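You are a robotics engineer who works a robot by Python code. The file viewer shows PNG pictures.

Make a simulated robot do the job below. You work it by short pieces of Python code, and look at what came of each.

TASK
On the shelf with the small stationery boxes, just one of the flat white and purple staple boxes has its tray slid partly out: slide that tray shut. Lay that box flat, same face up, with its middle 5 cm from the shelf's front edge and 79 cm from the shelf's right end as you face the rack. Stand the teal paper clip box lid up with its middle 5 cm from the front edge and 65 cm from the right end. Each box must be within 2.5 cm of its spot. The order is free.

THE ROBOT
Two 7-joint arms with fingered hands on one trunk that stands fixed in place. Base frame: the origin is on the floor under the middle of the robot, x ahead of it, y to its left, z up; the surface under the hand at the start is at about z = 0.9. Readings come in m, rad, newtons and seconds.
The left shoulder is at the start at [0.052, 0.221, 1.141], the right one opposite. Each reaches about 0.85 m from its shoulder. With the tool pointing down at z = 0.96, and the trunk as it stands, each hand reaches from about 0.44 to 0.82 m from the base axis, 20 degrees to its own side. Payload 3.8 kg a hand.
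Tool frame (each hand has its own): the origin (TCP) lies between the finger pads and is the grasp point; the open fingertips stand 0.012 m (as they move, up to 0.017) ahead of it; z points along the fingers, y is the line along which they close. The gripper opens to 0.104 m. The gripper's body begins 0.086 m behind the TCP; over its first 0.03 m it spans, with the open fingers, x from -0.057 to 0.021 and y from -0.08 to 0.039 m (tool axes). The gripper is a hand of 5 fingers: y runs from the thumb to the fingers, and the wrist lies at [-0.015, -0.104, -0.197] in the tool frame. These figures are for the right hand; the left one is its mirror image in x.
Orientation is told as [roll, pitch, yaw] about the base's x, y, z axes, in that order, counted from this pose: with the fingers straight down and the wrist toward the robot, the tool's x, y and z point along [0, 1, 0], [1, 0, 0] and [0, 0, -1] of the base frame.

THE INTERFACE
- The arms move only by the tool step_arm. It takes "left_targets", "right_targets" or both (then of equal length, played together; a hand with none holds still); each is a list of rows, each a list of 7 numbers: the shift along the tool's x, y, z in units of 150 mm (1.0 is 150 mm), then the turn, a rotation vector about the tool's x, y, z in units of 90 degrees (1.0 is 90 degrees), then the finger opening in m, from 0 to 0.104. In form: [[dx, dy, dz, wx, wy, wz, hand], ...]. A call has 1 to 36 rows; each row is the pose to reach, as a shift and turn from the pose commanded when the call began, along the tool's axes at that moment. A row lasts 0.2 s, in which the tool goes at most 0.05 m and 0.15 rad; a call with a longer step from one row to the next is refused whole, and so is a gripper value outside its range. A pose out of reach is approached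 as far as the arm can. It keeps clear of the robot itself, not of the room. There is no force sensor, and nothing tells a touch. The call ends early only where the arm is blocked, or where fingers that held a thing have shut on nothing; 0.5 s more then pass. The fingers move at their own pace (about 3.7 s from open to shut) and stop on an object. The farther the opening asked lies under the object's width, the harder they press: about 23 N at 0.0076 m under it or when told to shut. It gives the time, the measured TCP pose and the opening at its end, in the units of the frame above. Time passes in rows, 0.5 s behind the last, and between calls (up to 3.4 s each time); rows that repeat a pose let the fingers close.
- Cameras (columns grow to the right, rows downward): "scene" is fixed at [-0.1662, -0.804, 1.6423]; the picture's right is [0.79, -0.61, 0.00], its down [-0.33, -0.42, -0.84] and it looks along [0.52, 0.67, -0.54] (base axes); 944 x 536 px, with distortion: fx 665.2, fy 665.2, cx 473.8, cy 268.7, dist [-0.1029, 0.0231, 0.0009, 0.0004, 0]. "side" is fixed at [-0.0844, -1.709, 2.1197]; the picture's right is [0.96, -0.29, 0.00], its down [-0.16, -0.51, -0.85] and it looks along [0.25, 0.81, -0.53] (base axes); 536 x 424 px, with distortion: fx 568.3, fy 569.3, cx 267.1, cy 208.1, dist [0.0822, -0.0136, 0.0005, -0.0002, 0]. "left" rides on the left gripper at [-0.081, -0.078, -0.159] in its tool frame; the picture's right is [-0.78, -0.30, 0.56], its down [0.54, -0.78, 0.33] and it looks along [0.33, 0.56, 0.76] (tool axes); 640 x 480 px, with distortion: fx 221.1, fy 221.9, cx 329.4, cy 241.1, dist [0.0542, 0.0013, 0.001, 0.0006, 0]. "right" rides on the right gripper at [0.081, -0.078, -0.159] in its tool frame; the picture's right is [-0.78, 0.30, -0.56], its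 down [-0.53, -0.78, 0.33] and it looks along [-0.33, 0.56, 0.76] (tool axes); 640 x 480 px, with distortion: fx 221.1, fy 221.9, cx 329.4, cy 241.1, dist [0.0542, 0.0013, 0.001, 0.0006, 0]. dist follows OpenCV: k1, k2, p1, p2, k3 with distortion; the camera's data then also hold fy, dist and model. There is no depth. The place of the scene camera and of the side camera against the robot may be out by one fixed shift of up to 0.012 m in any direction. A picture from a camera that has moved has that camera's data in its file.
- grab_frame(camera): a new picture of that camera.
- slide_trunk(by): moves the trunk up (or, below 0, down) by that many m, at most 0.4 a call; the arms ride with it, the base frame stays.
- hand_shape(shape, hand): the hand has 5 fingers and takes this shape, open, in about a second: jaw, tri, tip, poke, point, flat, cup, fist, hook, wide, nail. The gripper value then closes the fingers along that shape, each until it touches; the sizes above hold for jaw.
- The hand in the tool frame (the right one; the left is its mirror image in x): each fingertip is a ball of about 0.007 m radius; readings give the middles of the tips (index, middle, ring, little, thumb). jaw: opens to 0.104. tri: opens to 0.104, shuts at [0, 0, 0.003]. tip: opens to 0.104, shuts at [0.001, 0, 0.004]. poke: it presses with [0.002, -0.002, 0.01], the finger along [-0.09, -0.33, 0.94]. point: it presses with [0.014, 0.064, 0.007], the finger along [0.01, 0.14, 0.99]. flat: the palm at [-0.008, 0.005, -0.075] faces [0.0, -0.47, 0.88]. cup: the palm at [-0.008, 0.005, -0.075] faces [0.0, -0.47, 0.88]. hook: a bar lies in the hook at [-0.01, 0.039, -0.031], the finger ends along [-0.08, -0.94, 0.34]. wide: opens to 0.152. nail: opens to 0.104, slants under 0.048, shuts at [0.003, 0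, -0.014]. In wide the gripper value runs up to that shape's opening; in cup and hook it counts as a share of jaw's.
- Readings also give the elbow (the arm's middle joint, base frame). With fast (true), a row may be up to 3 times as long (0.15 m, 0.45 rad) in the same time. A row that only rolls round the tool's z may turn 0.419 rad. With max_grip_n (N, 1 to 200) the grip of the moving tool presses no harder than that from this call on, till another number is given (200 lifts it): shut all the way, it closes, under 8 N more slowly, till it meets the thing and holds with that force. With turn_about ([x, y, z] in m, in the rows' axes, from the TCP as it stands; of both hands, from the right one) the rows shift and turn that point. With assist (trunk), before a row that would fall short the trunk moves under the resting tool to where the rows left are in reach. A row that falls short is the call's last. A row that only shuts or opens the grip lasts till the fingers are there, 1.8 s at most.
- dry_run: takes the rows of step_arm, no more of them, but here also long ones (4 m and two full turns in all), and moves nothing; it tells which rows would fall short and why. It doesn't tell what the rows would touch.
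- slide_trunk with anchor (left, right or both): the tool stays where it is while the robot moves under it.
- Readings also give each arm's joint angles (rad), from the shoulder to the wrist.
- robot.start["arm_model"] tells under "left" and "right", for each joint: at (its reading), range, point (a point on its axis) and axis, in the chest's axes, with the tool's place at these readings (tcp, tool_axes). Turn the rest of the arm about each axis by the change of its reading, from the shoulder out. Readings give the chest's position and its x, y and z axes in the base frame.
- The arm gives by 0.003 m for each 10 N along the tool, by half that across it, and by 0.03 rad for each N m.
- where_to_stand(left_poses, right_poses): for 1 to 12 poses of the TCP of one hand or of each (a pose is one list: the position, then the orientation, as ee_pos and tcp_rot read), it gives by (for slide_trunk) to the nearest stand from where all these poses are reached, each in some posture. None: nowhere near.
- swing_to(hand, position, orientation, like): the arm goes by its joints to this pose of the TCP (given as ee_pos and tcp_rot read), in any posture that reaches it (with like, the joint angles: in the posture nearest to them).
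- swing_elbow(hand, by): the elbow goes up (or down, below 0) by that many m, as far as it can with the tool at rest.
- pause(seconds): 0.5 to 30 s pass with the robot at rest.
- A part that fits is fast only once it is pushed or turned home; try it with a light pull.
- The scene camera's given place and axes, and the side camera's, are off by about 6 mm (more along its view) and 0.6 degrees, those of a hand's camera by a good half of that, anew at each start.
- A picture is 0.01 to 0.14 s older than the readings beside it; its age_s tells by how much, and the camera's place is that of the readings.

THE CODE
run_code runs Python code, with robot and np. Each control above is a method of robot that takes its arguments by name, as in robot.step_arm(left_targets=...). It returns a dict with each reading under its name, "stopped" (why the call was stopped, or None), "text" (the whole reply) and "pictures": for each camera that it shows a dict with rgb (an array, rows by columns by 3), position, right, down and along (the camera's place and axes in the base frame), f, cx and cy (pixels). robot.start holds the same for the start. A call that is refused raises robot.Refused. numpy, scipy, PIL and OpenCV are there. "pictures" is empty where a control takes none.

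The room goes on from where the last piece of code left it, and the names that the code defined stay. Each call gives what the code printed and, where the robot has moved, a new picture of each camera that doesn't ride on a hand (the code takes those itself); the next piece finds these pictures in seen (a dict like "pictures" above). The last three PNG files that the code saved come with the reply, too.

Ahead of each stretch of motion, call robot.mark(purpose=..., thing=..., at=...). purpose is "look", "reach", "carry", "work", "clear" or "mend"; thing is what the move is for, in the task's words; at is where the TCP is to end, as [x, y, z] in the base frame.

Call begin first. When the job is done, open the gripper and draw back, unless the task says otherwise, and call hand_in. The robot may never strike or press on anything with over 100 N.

Request:
begin()

```text
The code runs in /workdir/runs/start0.
clock: 0.0
left_ee_pos: [0.4261, 0.0516, 1.1595]
left_tcp_rot: [0.001, -0.001, 0.001]
left_finger_gap: 0.1036
left_shape: jaw
left_fingertips: [[-0.0067, 0.0581, 0.0029], [0.0115, 0.0585, 0.0042], [0.0284, 0.0596, -0.0004], [0.043, 0.0574, -0.0194], [0.0001, -0.0588, 0.0021]]
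left_joint angles: [1.829, 0.529, -0.988, 2.025, 1.253, -2.011, 1.29]
left_elbow: [0.3142, 0.3469, 1.1849]
right_ee_pos: [0.4089, -0.283, 1.112]
right_tcp_rot: [0.0, 0.0, 0.001]
right_finger_gap: 0.1038
right_shape: jaw
right_fingertips: [[0.0061, 0.0575, 0.0032], [-0.0106, 0.0587, 0.0038], [-0.028, 0.0589, 0.0], [-0.043, 0.0567, -0.0193], [0.0003, -0.0591, 0.0025]]
right_joint angles: [0.311, 1.758, 0.379, 2.288, 1.623, -1.379, 0.789]
right_elbow: [0.069, -0.5064, 1.2119]
trunk travel left (down, up): [-0.219, 0.237]
chest position: [0.0141, 0.0001, 1.145]
chest axes: [[0.989, -0.0002, -0.148], [0.0002, 1.0, 0.0001], [0.148, -0.0001, 0.989]]
at 0 s; pictures: scene, side
```

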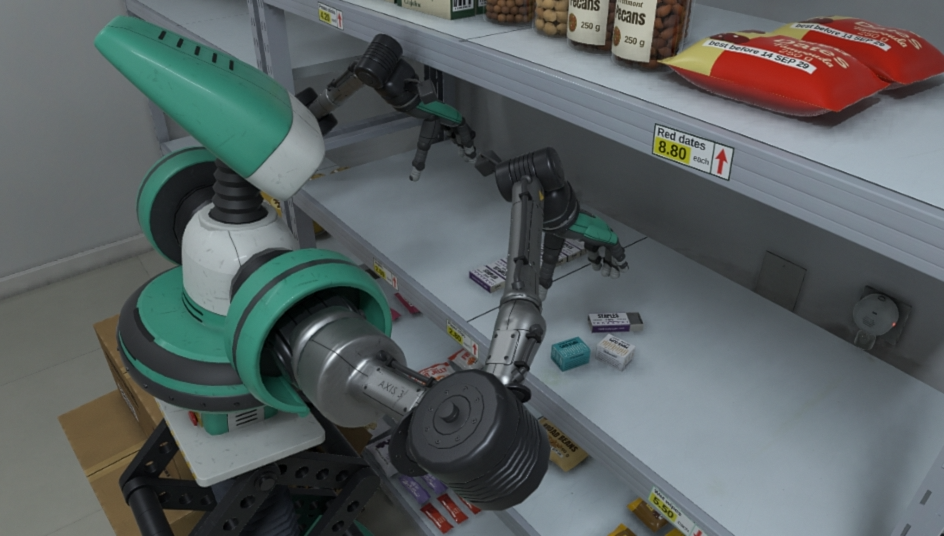

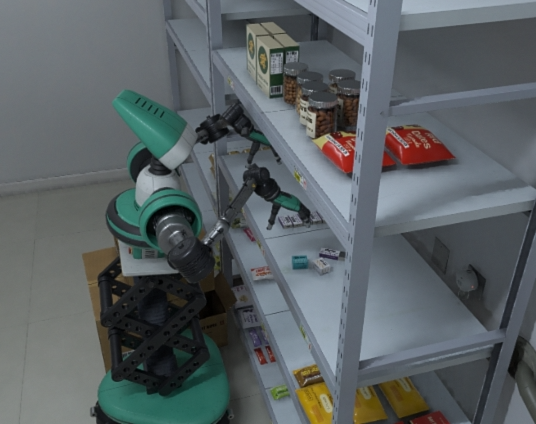

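```python
from PIL import Image
import cv2, json
print(robot.start.keys())
print(robot.start['text'] if 'text' in robot.start else '')
print(robot.start['arm_model'])
P={}
for c in ['scene','side','left','right']:
    r=robot.grab_frame(camera=c)
    p=r['pictures'][c]; P[c]=p
    print(c,{k:v for k,v in p.items() if k!='rgb'})
    Image.fromarray(p['rgb']).save(f'{c}0.png')
Image.fromarray(P['scene']['rgb'][220:400,440:680]).resize((1440,1080),Image.BICUBIC).save('a.png')
Image.fromarray(P['left']['rgb']).resize((1280,960),Image.BICUBIC).save('b.png')
Image.fromarray(P['right']['rgb']).resize((1280,960),Image.BICUBIC).save('c.png')
```

```text
dict_keys(['stopped', 'text', 'clock', 'left_ee_pos', 'left_tcp_rot', 'left_finger_gap', 'left_shape', 'left_fingertips', 'left_joint angles', 'left_elbow', 'right_ee_pos', 'right_tcp_rot', 'right_finger_gap', 'right_shape', 'right_fingertips', 'right_joint angles', 'right_elbow', 'trunk travel left (down, up)', 'chest position', 'chest axes', 'pictures', 'arm_model'])
clock: 0.0
left_ee_pos: [0.4261, 0.0516, 1.1595]
left_tcp_rot: [0.001, -0.001, 0.001]
left_finger_gap: 0.1036
left_shape: jaw
left_fingertips: [[-0.0067, 0.0581, 0.0029], [0.0115, 0.0585, 0.0042], [0.0284, 0.0596, -0.0004], [0.043, 0.0574, -0.0194], [0.0001, -0.0588, 0.0021]]
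left_joint angles: [1.829, 0.529, -0.988, 2.025, 1.253, -2.011, 1.29]
left_elbow: [0.3142, 0.3469, 1.1849]
right_ee_pos: [0.4089, -0.283, 1.112]
right_tcp_rot: [0.0, 0.0, 0.001]
right_finger_gap: 0.1038
right_shape: jaw
right_fingertips: [[0.0061, 0.0575, 0.0032], [-0.0106, 0.0587, 0.0038], [-0.028, 0.0589, 0.0], [-0.043, 0.0567, -0.0193], [0.0003, -0.0591, 0.0025]]
right_joint angles: [0.311, 1.758, 0.379, 2.288, 1.623, -1.379, 0.789]
right_elbow: [0.069, -0.5064, 1.2119]
trunk travel left (down, up): [-0.219, 0.237]
chest position: [0.0141, 0.0001, 1.145]
chest axes: [[0.989, -0.0002, -0.148], [0.0002, 1.0, 0.0001], [0.148, -0.0001, 0.989]]
{'left': {'at': [1.82928, 0.52796, -0.98855, 2.02493, 1.25297, -2.0101, 1.28927], 'range': [[-1.15192, 2.96706], [-0.40143, 2.56563], [-2.56563, 2.56563], [0.03491, 2.51327], [-2.86234, 2.86234], [-2.00713, 2.00713], [-3.00197, 3.00197]], 'point': [[0.0397, 0.1522, 0.0002], [0.0397, 0.2212, 0.0002], [0.1129, 0.2653, 0.0196], [0.2915, 0.347, 0.0836], [0.3038, 0.2597, 0.1479], [0.2754, 0.0659, 0.2544], [0.3146, 0.0658, 0.2159]], 'axis': [[0.0, -1.0, 0.0001], [-0.2558, 0.0001, 0.9667], [-0.8351, -0.5038, -0.2209], [0.4814, -0.475, -0.7366], [0.1272, 0.8694, -0.4775], [-0.6733, -0.2779, -0.6852], [-0.7133, 0.0001, 0.7008]], 'slides': [False, False, False, False, False, False, False], 'tcp': [0.4079, 0.0508, 0.0748], 'tool_axes': [[0.0001, 1.0, -0.0001], [0.989, 0.0, 0.1479], [0.1479, -0.0001, -0.989]]}, 'right': {'at': [0.31032, 1.75702, 0.37943, 2.2876, 1.62385, -1.37898, 0.78959], 'range': [[-1.15192, 2.96706], [-0.40143, 2.56563], [-2.56563, 2.56563], [0.03491, 2.51327], [-2.86234, 2.86234], [-2.00713, 2.00713], [-3.00197, 3.00197]], 'point': [[0.0397, -0.152, 0.0002], [0.0397, -0.221, 0.0002], [0.0348, -0.3071, 0.0157], [0.0461, -0.506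, 0.0704], [0.1249, -0.4534, 0.1243], [0.2632, -0.2978, 0.2045], [0.3024, -0.2978, 0.1659]], 'axis': [[0.0, -1.0, 0.0001], [-0.9522, 0.0, -0.3056], [-0.0566, -0.9827, 0.1763], [-0.6316, 0.172, 0.756], [0.6201, 0.6973, 0.3594], [0.4981, -0.7039, 0.5063], [0.7132, 0.0005, -0.701]], 'slides': [False, False, False, False, False, False, False], 'tcp': [0.3956, -0.2827, 0.0248], 'tool_axes': [[-0.0005, 1.0, 0.0002], [0.989, 0.0005, 0.1477], [0.1477, 0.0003, -0.989]]}}
scene {'position': array([-0.1662, -0.804 ,  1.6423]), 'right': array([ 0.7906, -0.6124,  0.    ]), 'down': array([-0.3281, -0.4236, -0.8444]), 'along': array([ 0.5171,  0.6675, -0.5358]), 'f': 665.2, 'cx': 473.8, 'cy': 268.7, 'fy': 665.2, 'dist': array([-0.1029,  0.0231,  0.0009,  0.0004,  0.    ]), 'model': 'radial', 'age_s': 0.029}
side {'position': array([-0.0844, -1.709 ,  2.1197]), 'right': array([ 0.9556, -0.2946,  0.    ]), 'down': array([-0.1571, -0.5096, -0.846 ]), 'along': array([ 0.2492,  0.8084, -0.5333]), 'f': 568.3, 'cx': 267.1, 'cy': 208.1, 'fy': 569.3, 'dist': array([ 0.0822, -0.0136,  0.0005, -0.0002,  0.    ]), 'model': 'radial', 'age_s': 0.042}
left {'position': array([ 0.35  , -0.0301,  1.3155]), 'right': array([-0.296 , -0.7757, -0.5573]), 'down': array([-0.777 ,  0.5349, -0.3319]), 'along': array([ 0.5555,  0.3348, -0.7611]), 'f': 221.1, 'cx': 329.4, 'cy': 241.1, 'fy': 221.9, 'dist': array([0.0542, 0.0013, 0.001 , 0.0006, 0.    ]), 'model': 'radial', 'age_s': 0.041}
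right {'position': array([ 0.3299, -0.2013,  1.2705]), 'right': array([ 0.2976, -0.7746,  0.5581]), 'down': array([-0.7765, -0.5365, -0.3306]), 'along': array([ 0.5556, -0.3349, -0.7611]), 'f': 221.1, 'cx': 329.4, 'cy': 241.1, 'fy': 221.9, 'dist': array([0.0542, 0.0013, 0.001 , 0.0006, 0.    ]), 'model': 'radial', 'age_s': 0.033}
at 0 s; pictures: a.png, b.png, c.png
```

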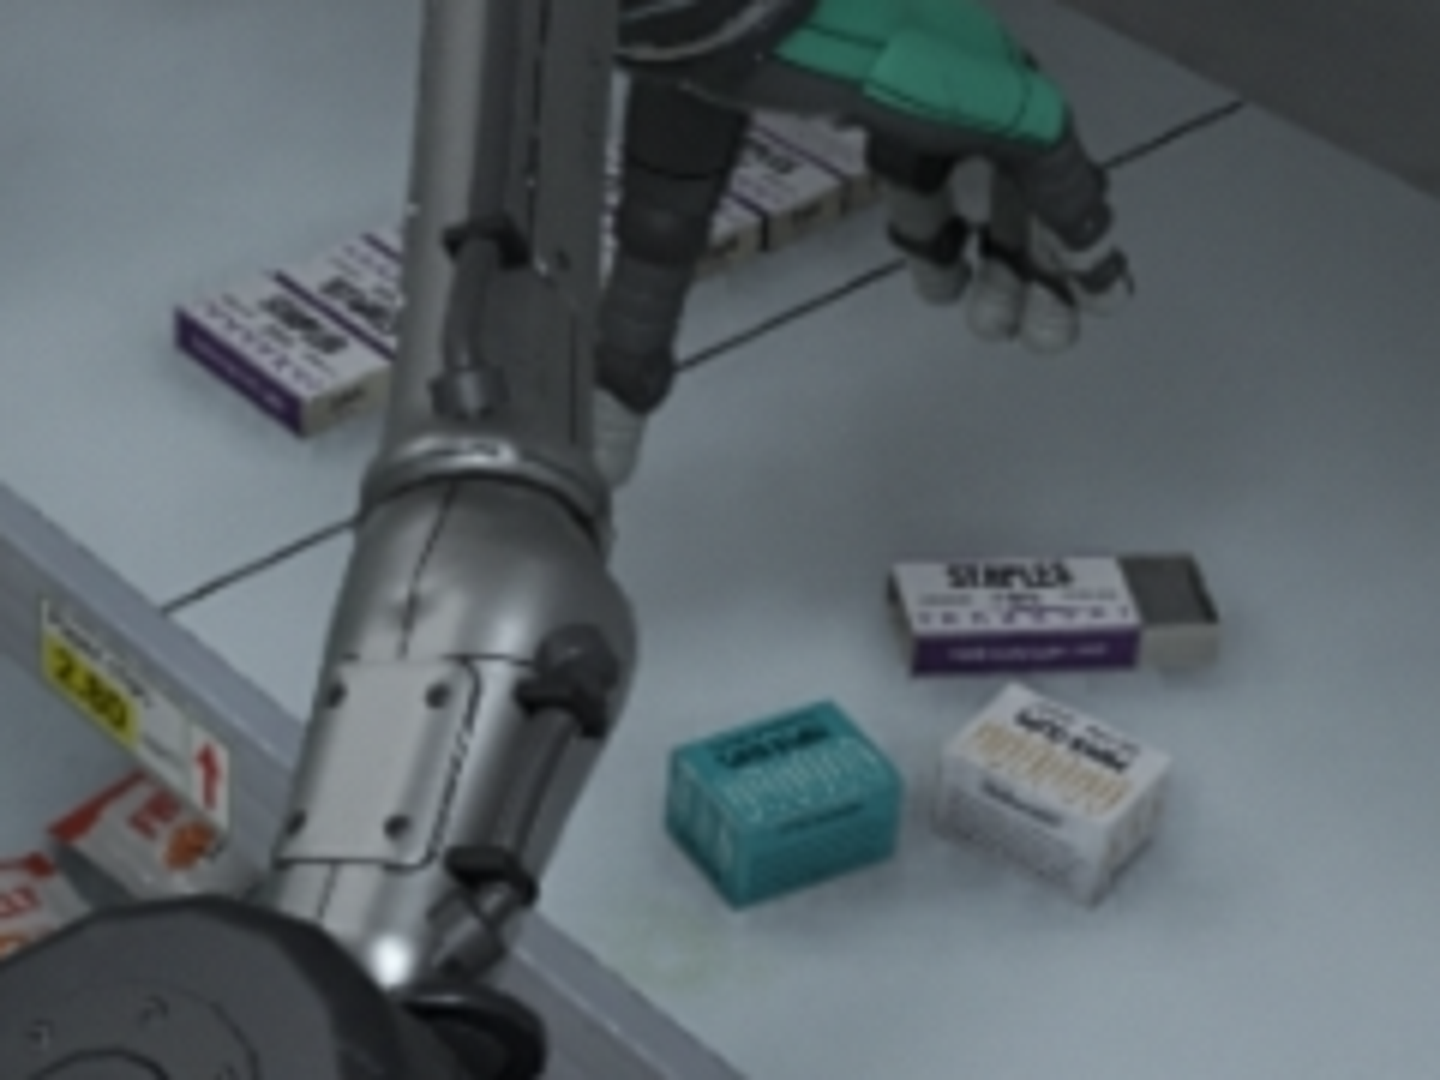

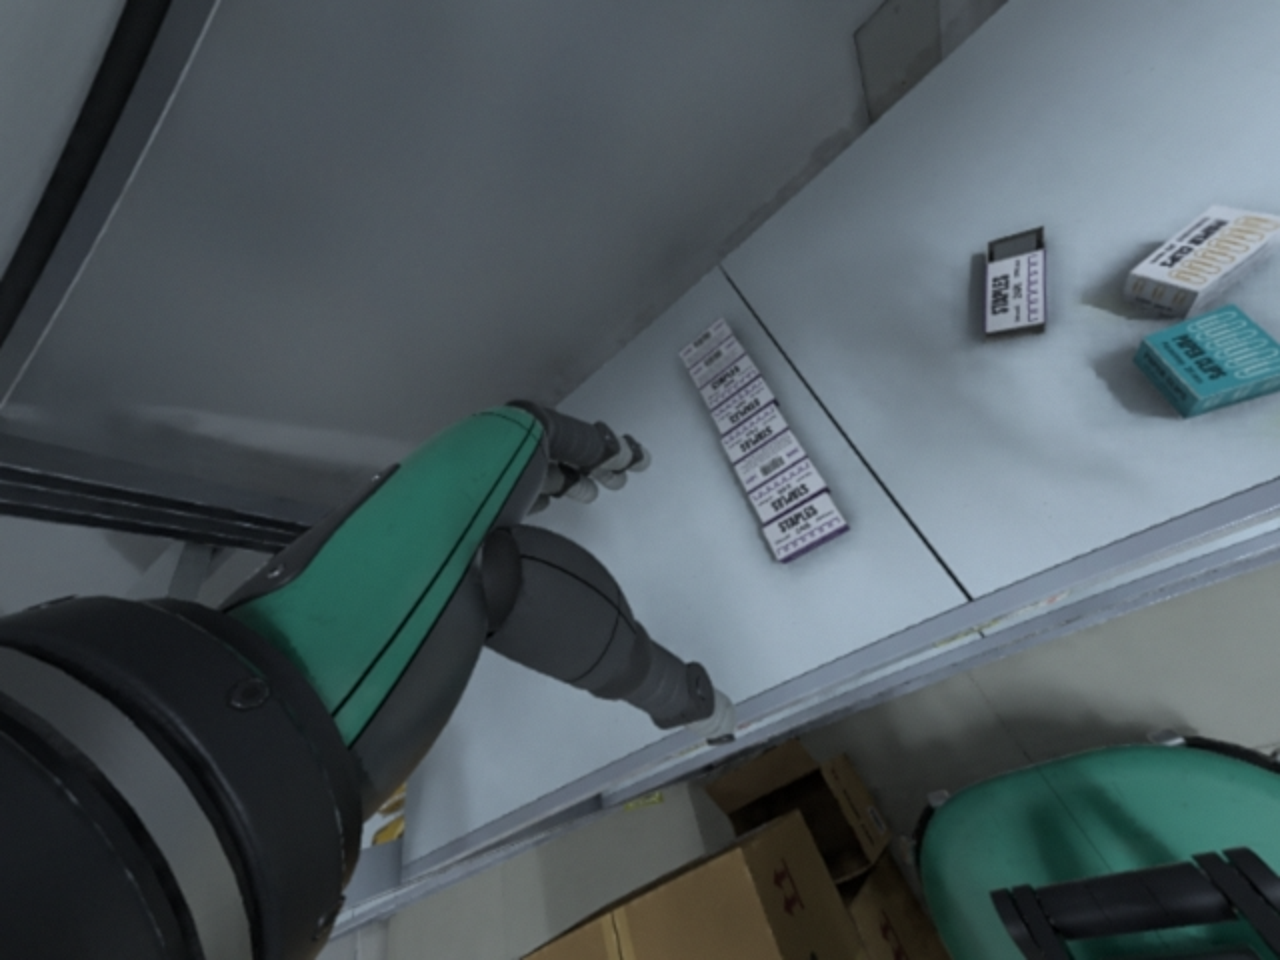

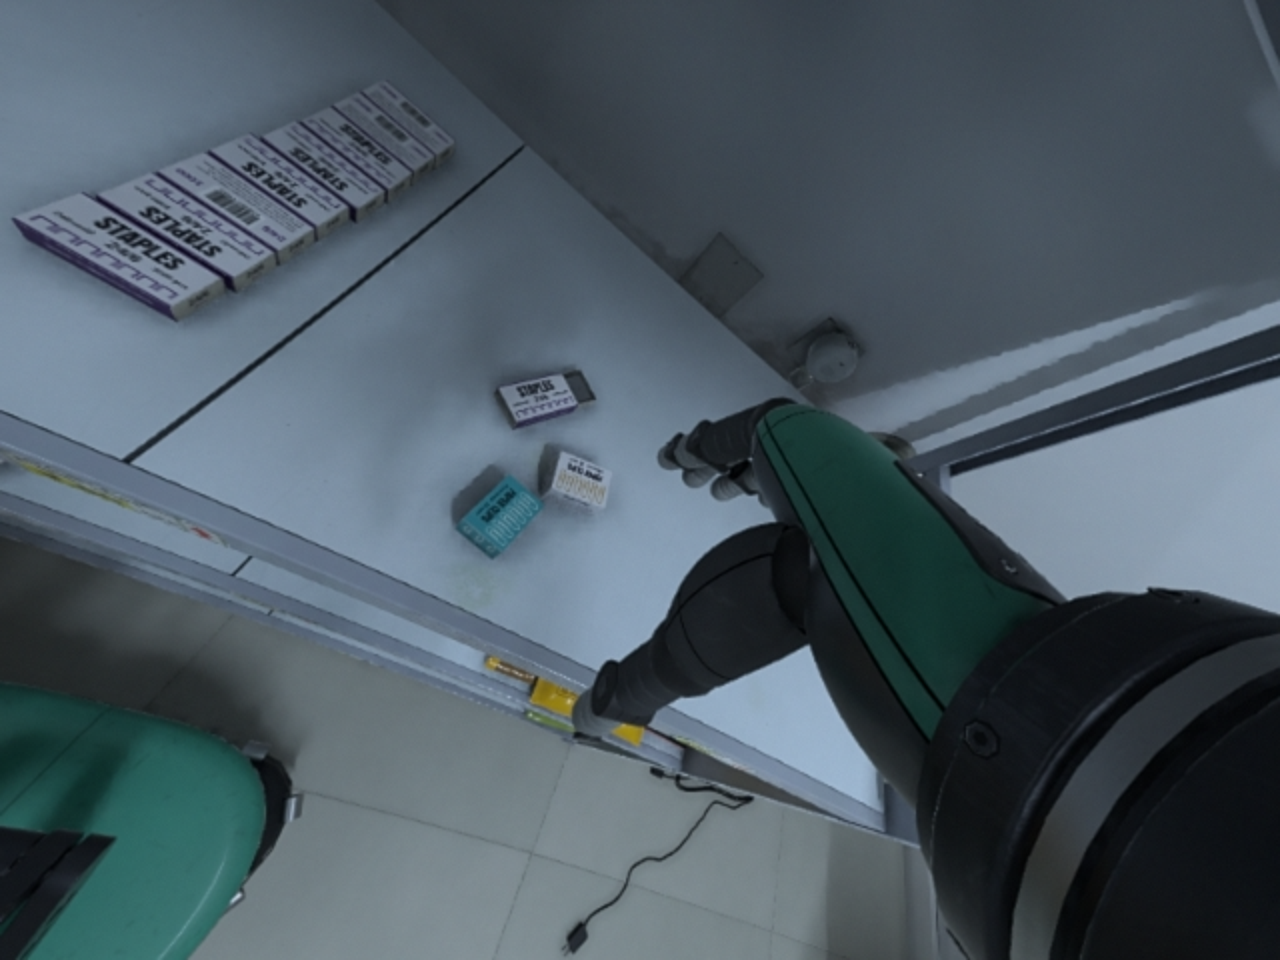

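```python
def Kd(p): return np.array([[p['f'],0,p['cx']],[0,p.get('fy',p['f']),p['cy']],[0,0,1.]]), np.array(p['dist'],float)
def Rc(p):
    R=np.array([p['right'],p['down'],p['along']],float); u,s,vt=np.linalg.svd(R); return u@vt
def ray(p,uv):
    K,d=Kd(p)
    x=cv2.undistortPointsIter(np.array([[uv]],float),K,d,None,None,(3,100,1e-9))[0,0]
    v=Rc(p).T@np.array([x[0],x[1],1]); return np.array(p['position']),v/np.linalg.norm(v)
def onz(p,uv,z):
    o,v=ray(p,uv); return o+v*(z-o[2])/v[2]
def proj(p,X):
    K,d=Kd(p); X=np.atleast_2d(X).astype(float)
    Xc=(X-p['position'])@Rc(p).T
    return cv2.projectPoints(Xc,np.zeros(3),np.zeros(3),K,d)[0][:,0]
def tri(obs):
    A=np.zeros((3,3));b=np.zeros(3)
    for p,uv in obs:
        o,v=ray(p,uv);M=np.eye(3)-np.outer(v,v);A+=M;b+=M@o
    X=np.linalg.solve(A,b)
    return X,[np.round(proj(p,X)[0]-uv,1) for p,uv in obs]
from PIL import ImageDraw
def zoom(p,x0,y0,x1,y1,s,name,pts=None,gain=1.0,grid=10,lines=None):
    im=np.clip(p['rgb'][y0:y1,x0:x1].astype(float)*gain,0,255).astype(np.uint8)
    I=Image.fromarray(im).resize(((x1-x0)*s,(y1-y0)*s),Image.LANCZOS)
    D=ImageDraw.Draw(I)
    f=lambda u,v:((u-x0+.5)*s,(v-y0+.5)*s)
    if grid:
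        for x in range((x0+grid-1)//grid*grid,x1,grid):
            X=f(x,0)[0];D.line([(X,0),(X,8)],fill='yellow');D.text((X+2,8),str(x),fill='yellow')
        for y in range((y0+grid-1)//grid*grid,y1,grid):
            Y=f(0,y)[1];D.line([(0,Y),(8,Y)],fill='yellow');D.text((10,Y-4),str(y),fill='yellow')
    if pts is not None:
        for u,v in pts:
            X,Y=f(u,v);D.ellipse([X-3,Y-3,X+3,Y+3],outline='red')
    if lines is not None:
        for a,b in lines:
            D.line([f(*a),f(*b)],fill='red')
    I.save(name)
np.set_printoptions(precision=4,suppress=True)
zoom(P['scene'],540,300,655,385,12,'a.png',gain=1.4)
zoom(P['left'],480,90,640,220,8,'b.png',gain=1.3)
zoom(P['right'],215,170,325,290,10,'c.png',gain=1.6)
```

```text
at 0 s; pictures: a.png, b.png, c.png
```

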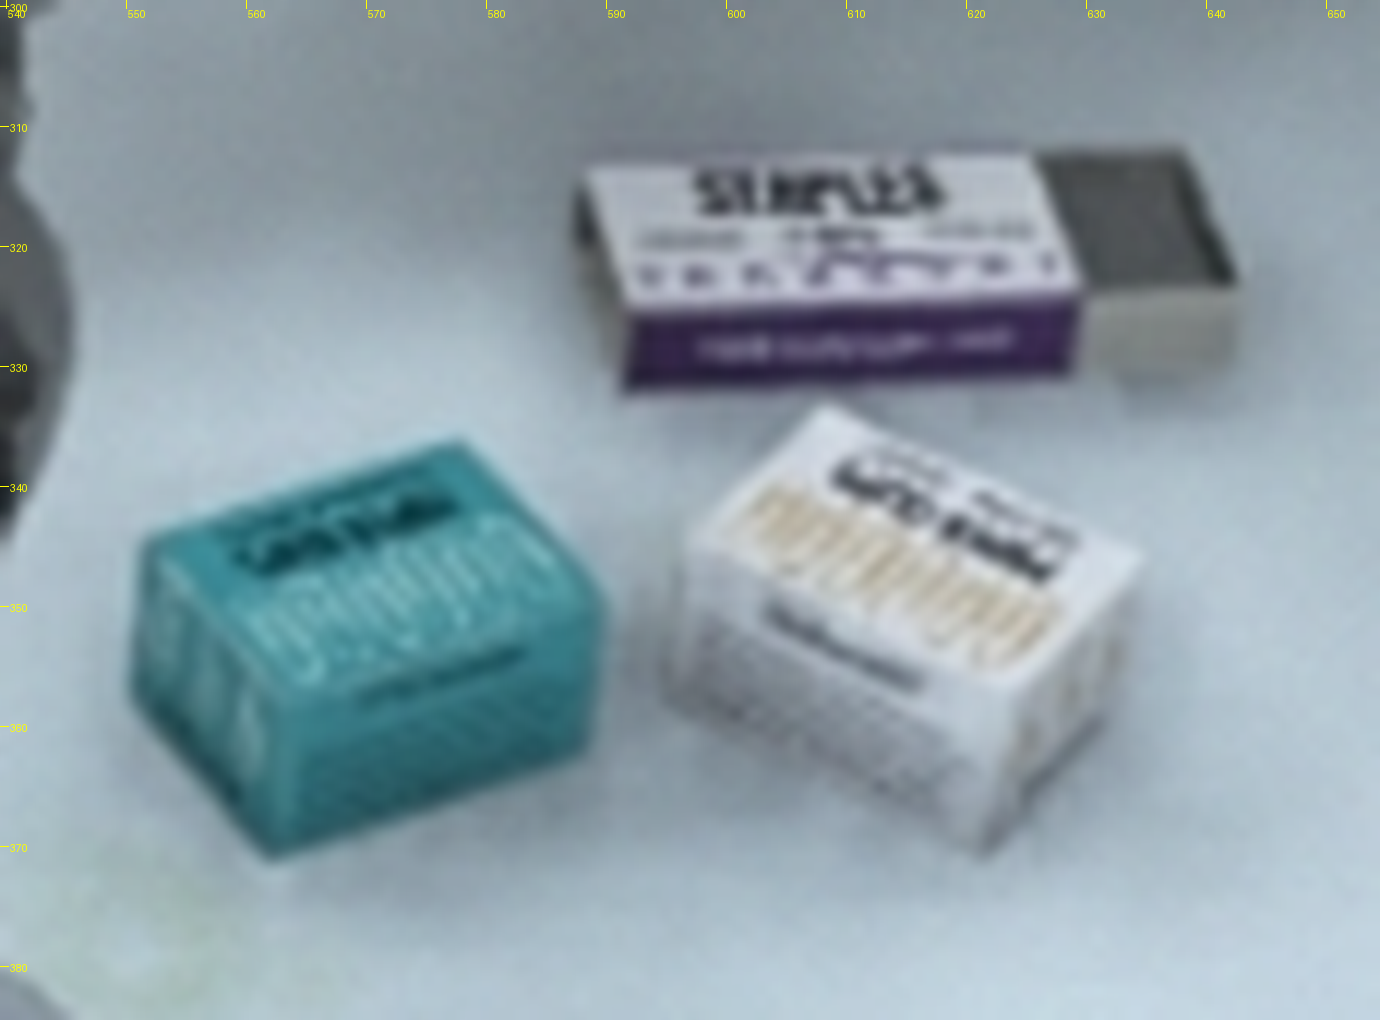

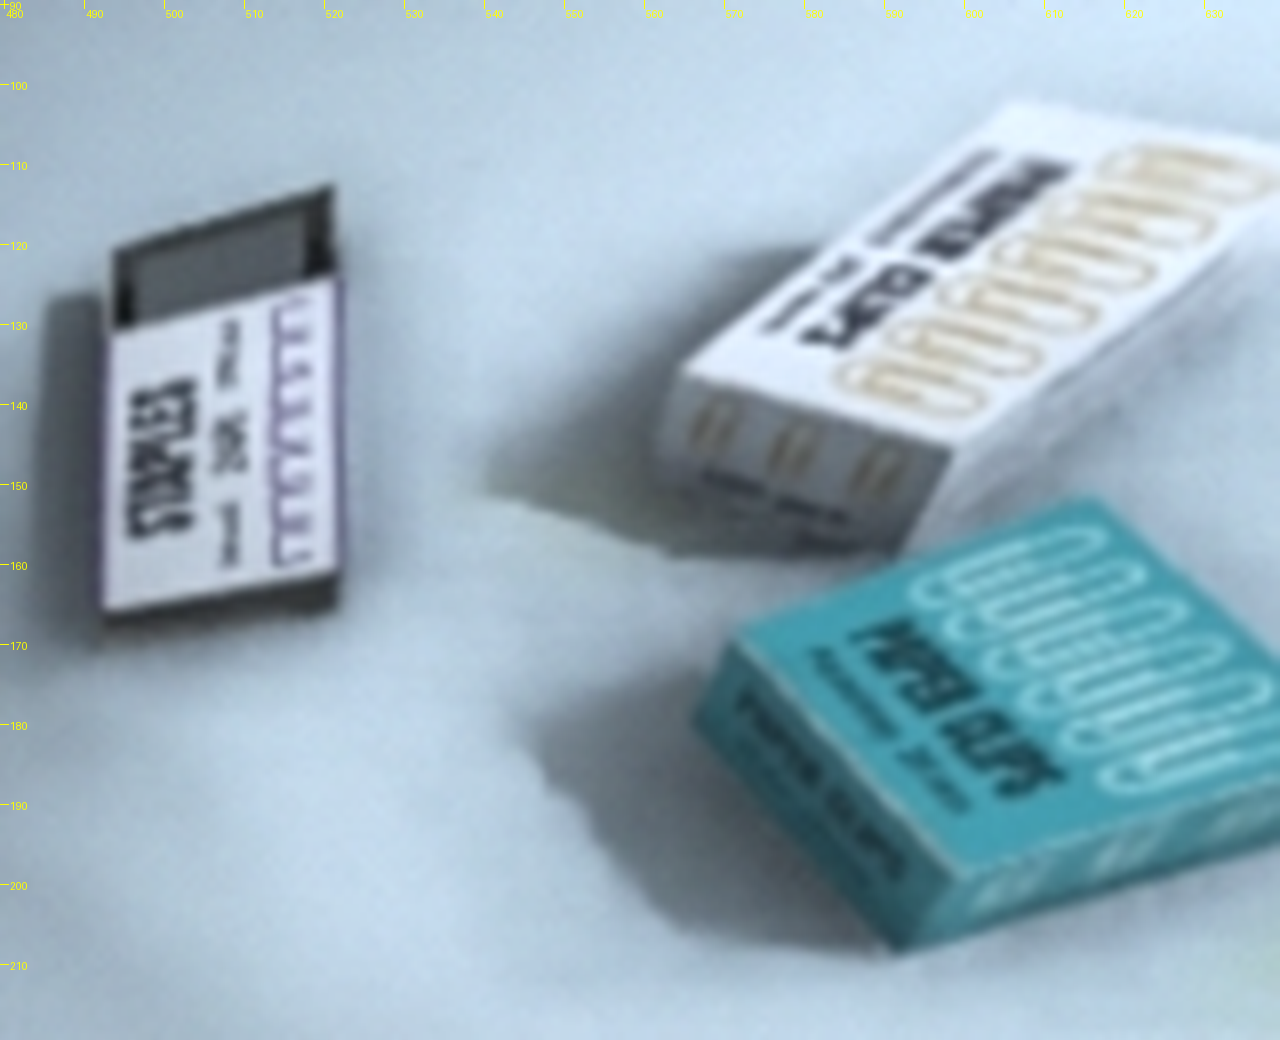

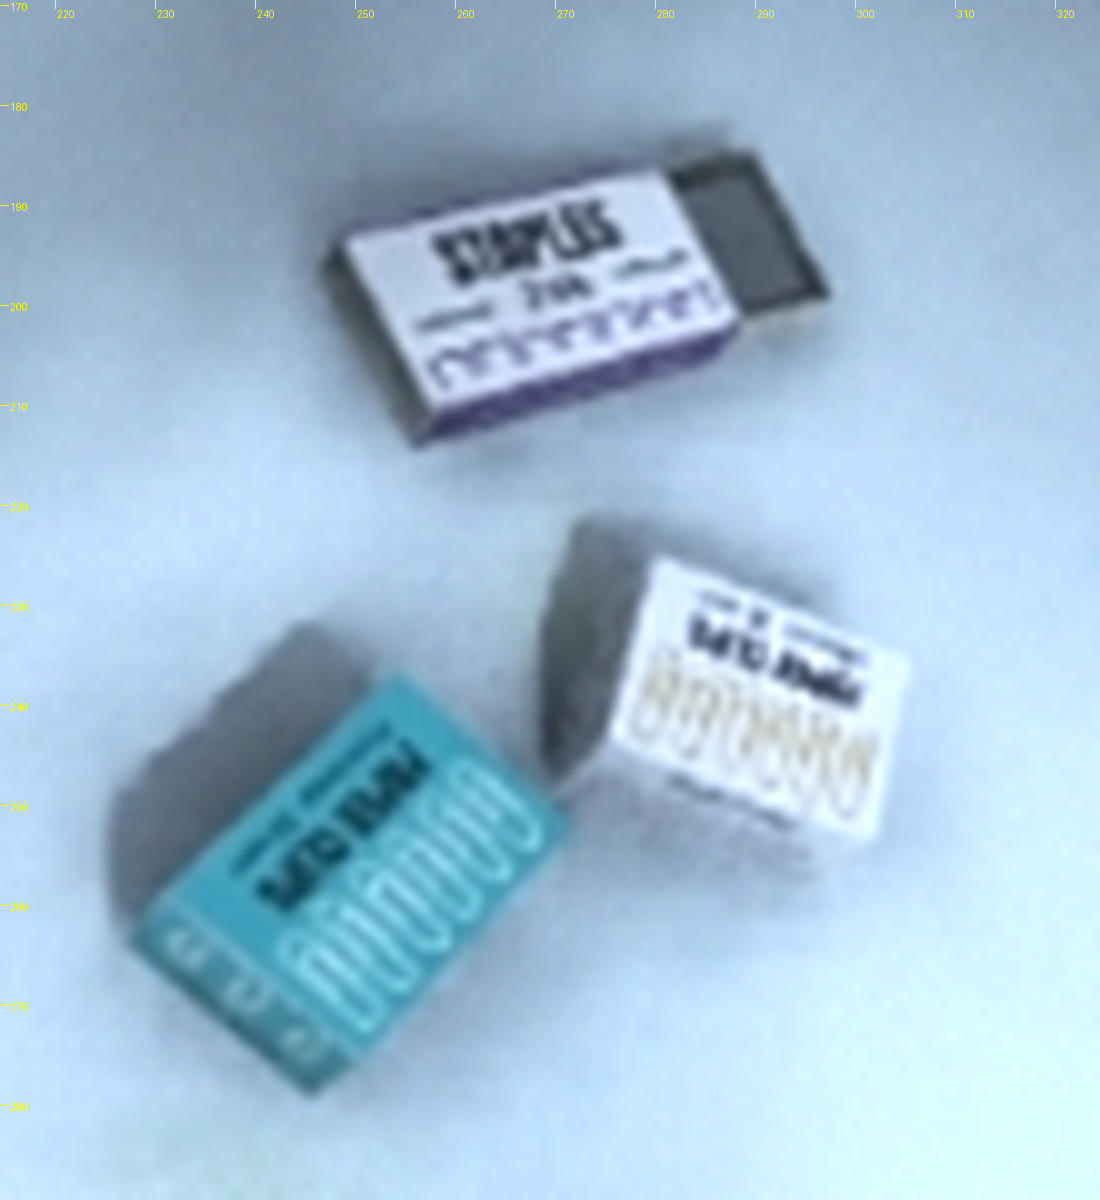

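```python
O={
'A':dict(scene=(588.1,313.4),left=(492.4,166.0),right=(248.7,193.0)),
'B':dict(scene=(592.0,325.2),left=(522.25,160.75),right=(258.1,210.6)),
'C':dict(scene=(629.75,323.9),left=(522.0,124.0),right=(288.7,201.7)),
'D':dict(scene=(625.3,312.25),left=(493.25,131.0),right=(280.5,186.2)),
'E':dict(scene=(638.25,311.8),left=(493.6,120.75),right=(289.7,184.4)),
'F':dict(scene=(643.1,323.4),left=(521.25,112.25),right=(297.7,199.3)),
'Bb':dict(scene=(591.2,332.25),right=(256.1,214.4)),
'T1':dict(scene=(551.4,344.5),left=(598.9,199.75),right=(231.7,258.5)),
'T2':dict(scene=(577.8,335.9),left=(571.1,168.75),right=(254.2,236.3)),
'T3':dict(scene=(590.1,349.25),left=(615.75,151),right=(271.8,251.7)),
'T4':dict(scene=(563.1,358.1),right=(250.3,275.3)),
'T1b':dict(scene=(550.2,357.4),left=(591.6,208.9),right=(227.4,263.5)),
'T4b':dict(scene=(562.0,371.3),right=(245.8,279.3)),
'seamF':dict(scene=(466.4,321.3),left=(485.5,299.5),right=(62.5,230.2)),
'seamB':dict(scene=(647,236.6),left=(360,132.3),right=(261.5,72.7)),
}
for k,o in O.items():
    print(k,*tri([(P[c],uv) for c,uv in o.items()]))
zoom(P['side'],300,260,536,424,6,'a.png',gain=1.5)
zoom(P['side'],180,130,400,320,6,'b.png',gain=1.5)
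zoom(P['right'],330,200,520,450,5,'c.png',gain=1.3)
```

```text
A [ 0.5675 -0.176   0.9394] [array([-4. ,  4.3]), array([ 2.1, -3.1]), array([ 1.3, -4.7])]
B [ 0.5484 -0.2038  0.9393] [array([-4.1,  4.2]), array([ 2.7, -3.4]), array([ 1.3, -4.5])]
C [ 0.6045 -0.241   0.937 ] [array([-4.1,  4.6]), array([ 1.7, -3.1]), array([ 1.8, -3.9])]
D [ 0.6243 -0.2134  0.9368] [array([-4. ,  4.8]), array([ 1.4, -2.7]), array([ 1.8, -4.2])]
E [ 0.6438 -0.2261  0.9351] [array([-4.4,  5.3]), array([ 1.1, -3.3]), array([ 1.9, -4.1])]
F [ 0.6248 -0.2538  0.9354] [array([-4.3,  5. ]), array([ 1.6, -3.1]), array([ 2. , -4.1])]
Bb [ 0.5418 -0.2098  0.9351] [array([-3.7,  2.2]), array([ 3.8, -2.4])]
T1 [ 0.448  -0.2094  0.953 ] [array([-3.3,  3. ]), array([ 5.7, -4.1]), array([-0.1, -4.6])]
T2 [ 0.4965 -0.2199  0.9524] [array([-4. ,  3.6]), array([ 4. , -3.8]), array([ 1.2, -4.5])]
T3 [ 0.4898 -0.2555  0.9512] [array([-3.8,  3.2]), array([ 4.2, -3.4]), array([ 1.5, -3.9])]
T4 [ 0.4369 -0.2478  0.9593] [array([-3.2,  1.1]), array([ 3.6, -2.1])]
T1b [ 0.448  -0.2096  0.9266] [array([-3. ,  2.6]), array([ 5.2, -2.9]), array([ 0.2, -4.4])]
T4b [ 0.4369 -0.2487  0.9327] [array([-2.9,  1. ]), array([ 3.2, -1.8])]
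seamF [ 0.3971 -0.0541  0.9321] [array([-0.5,  2.5]), array([ 4.7, -0.8]), array([-6.2, -7.5])]
seamB [ 0.883  -0.0485  0.9195] [array([-4.2,  7.3]), array([-1.3, -2.4]), array([ 2.6, -4.9])]
at 0 s; pictures: a.png, b.png, c.png
```

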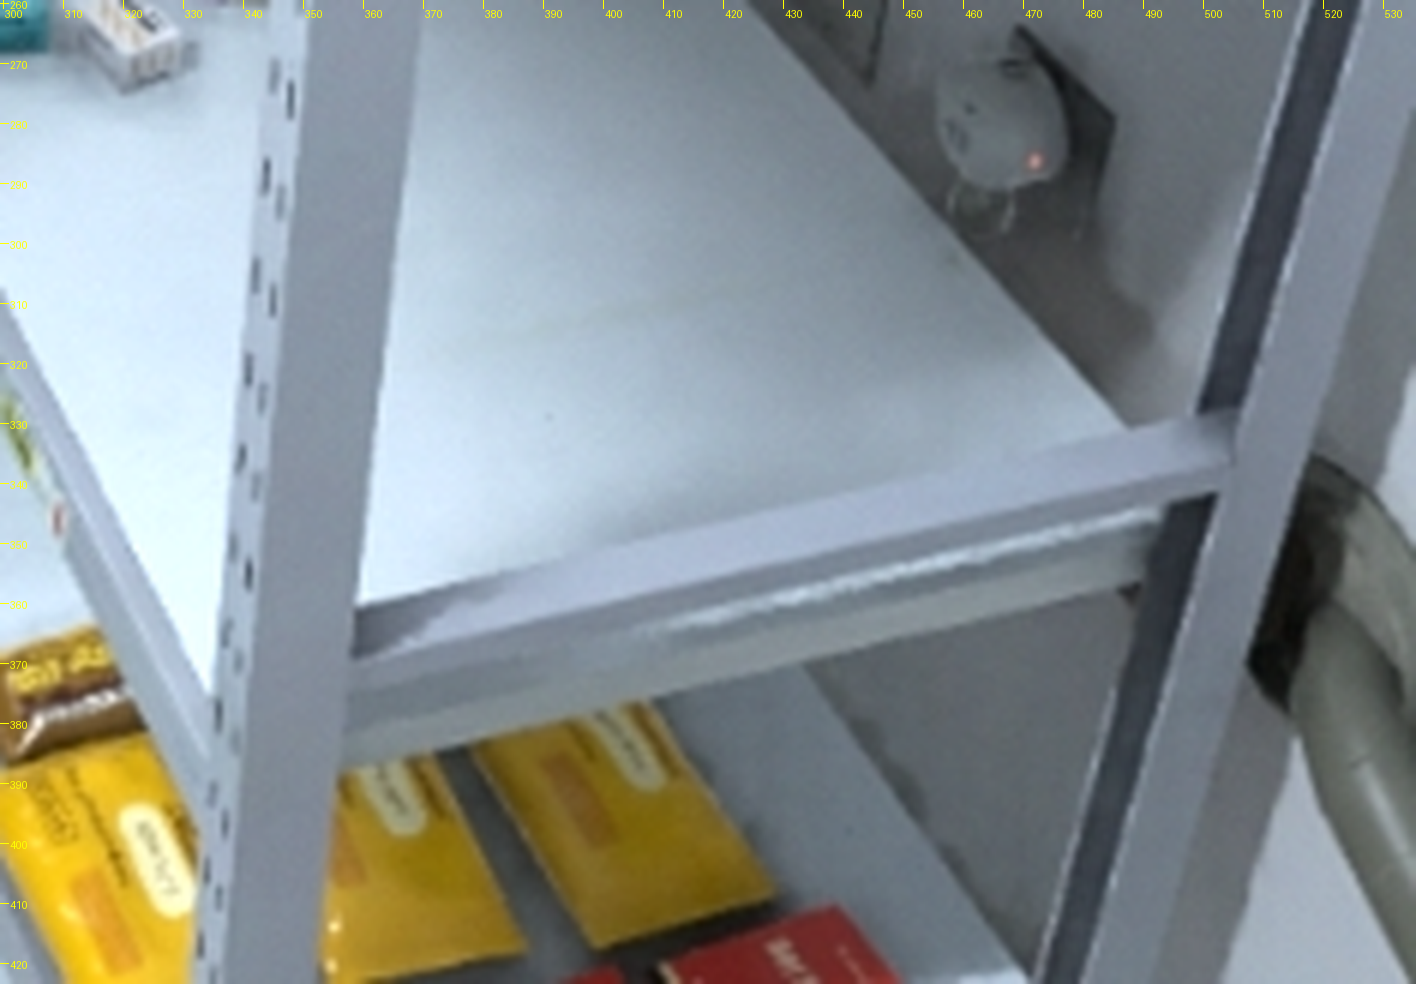

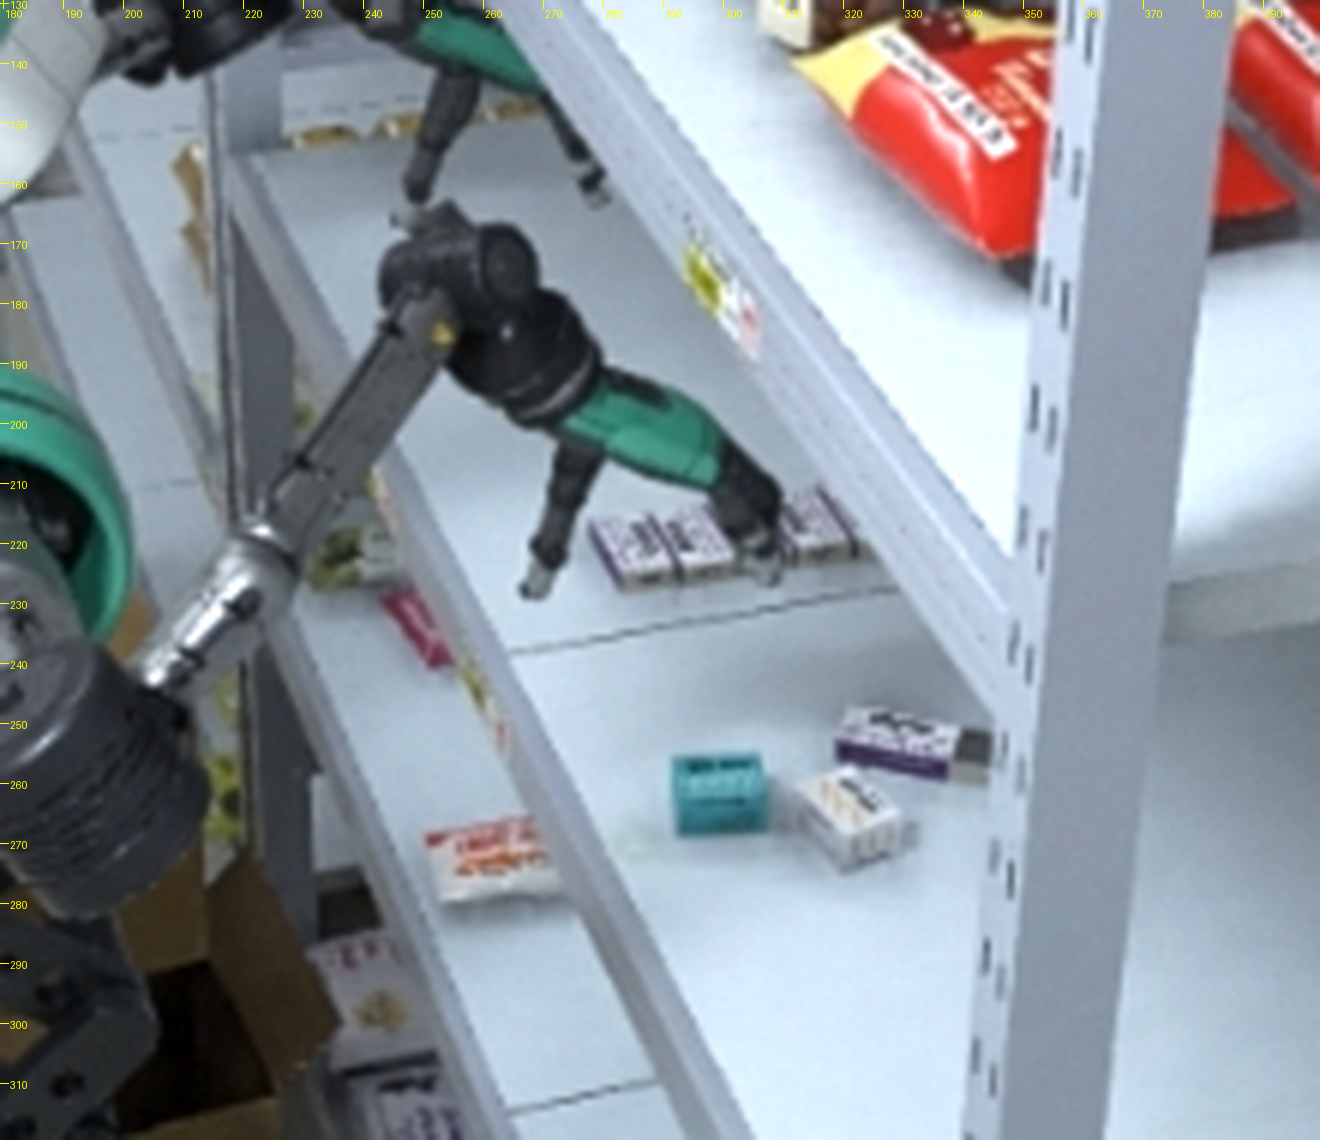

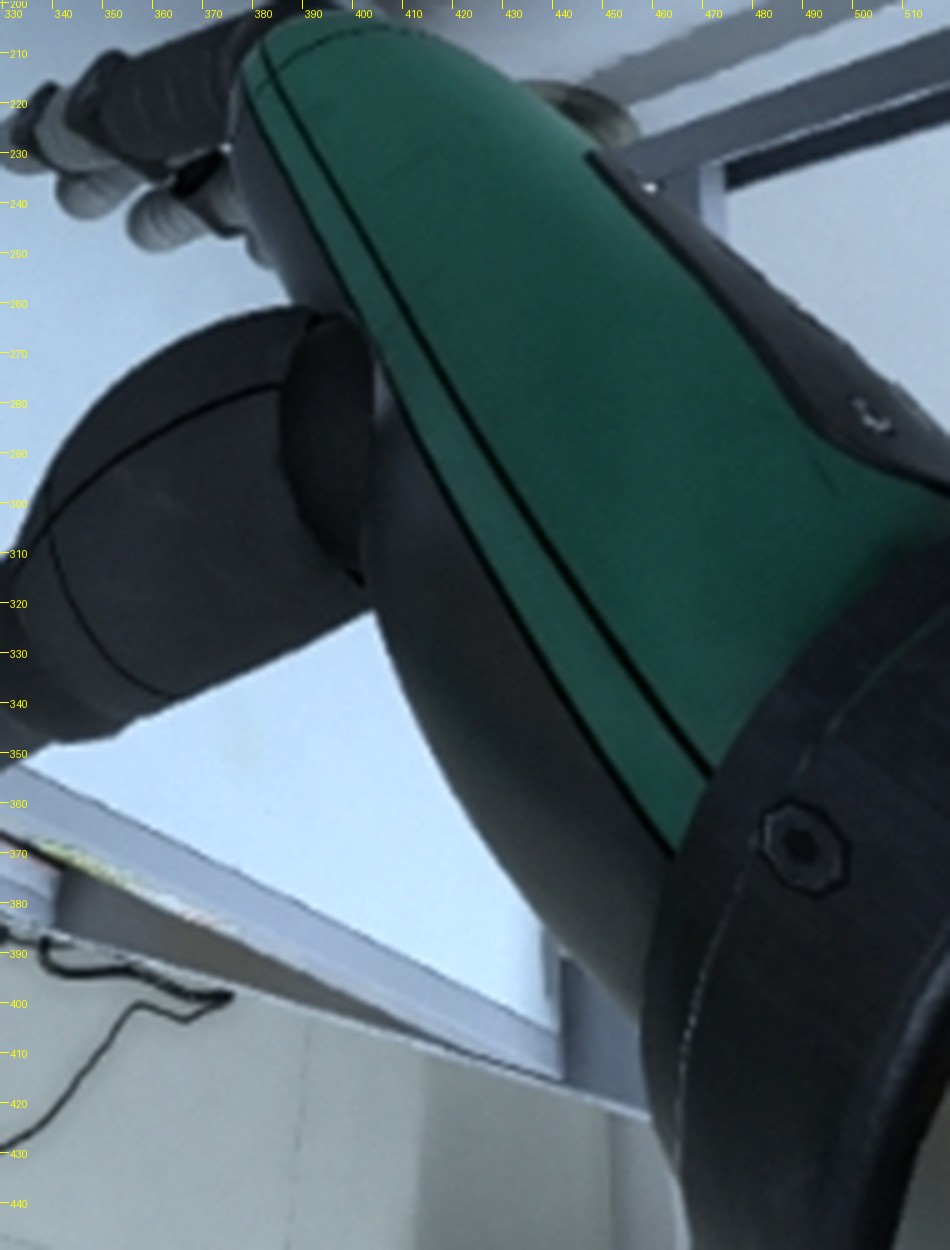

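```python
zoom(P['scene'],440,225,660,345,7,'a.png',gain=1.6)
zoom(P['left'],325,120,505,320,6,'b.png',gain=1.3)
zoom(P['right'],0,30,275,280,5,'c.png',gain=1.6)
```

```text
at 0 s; pictures: a.png, b.png, c.png
```

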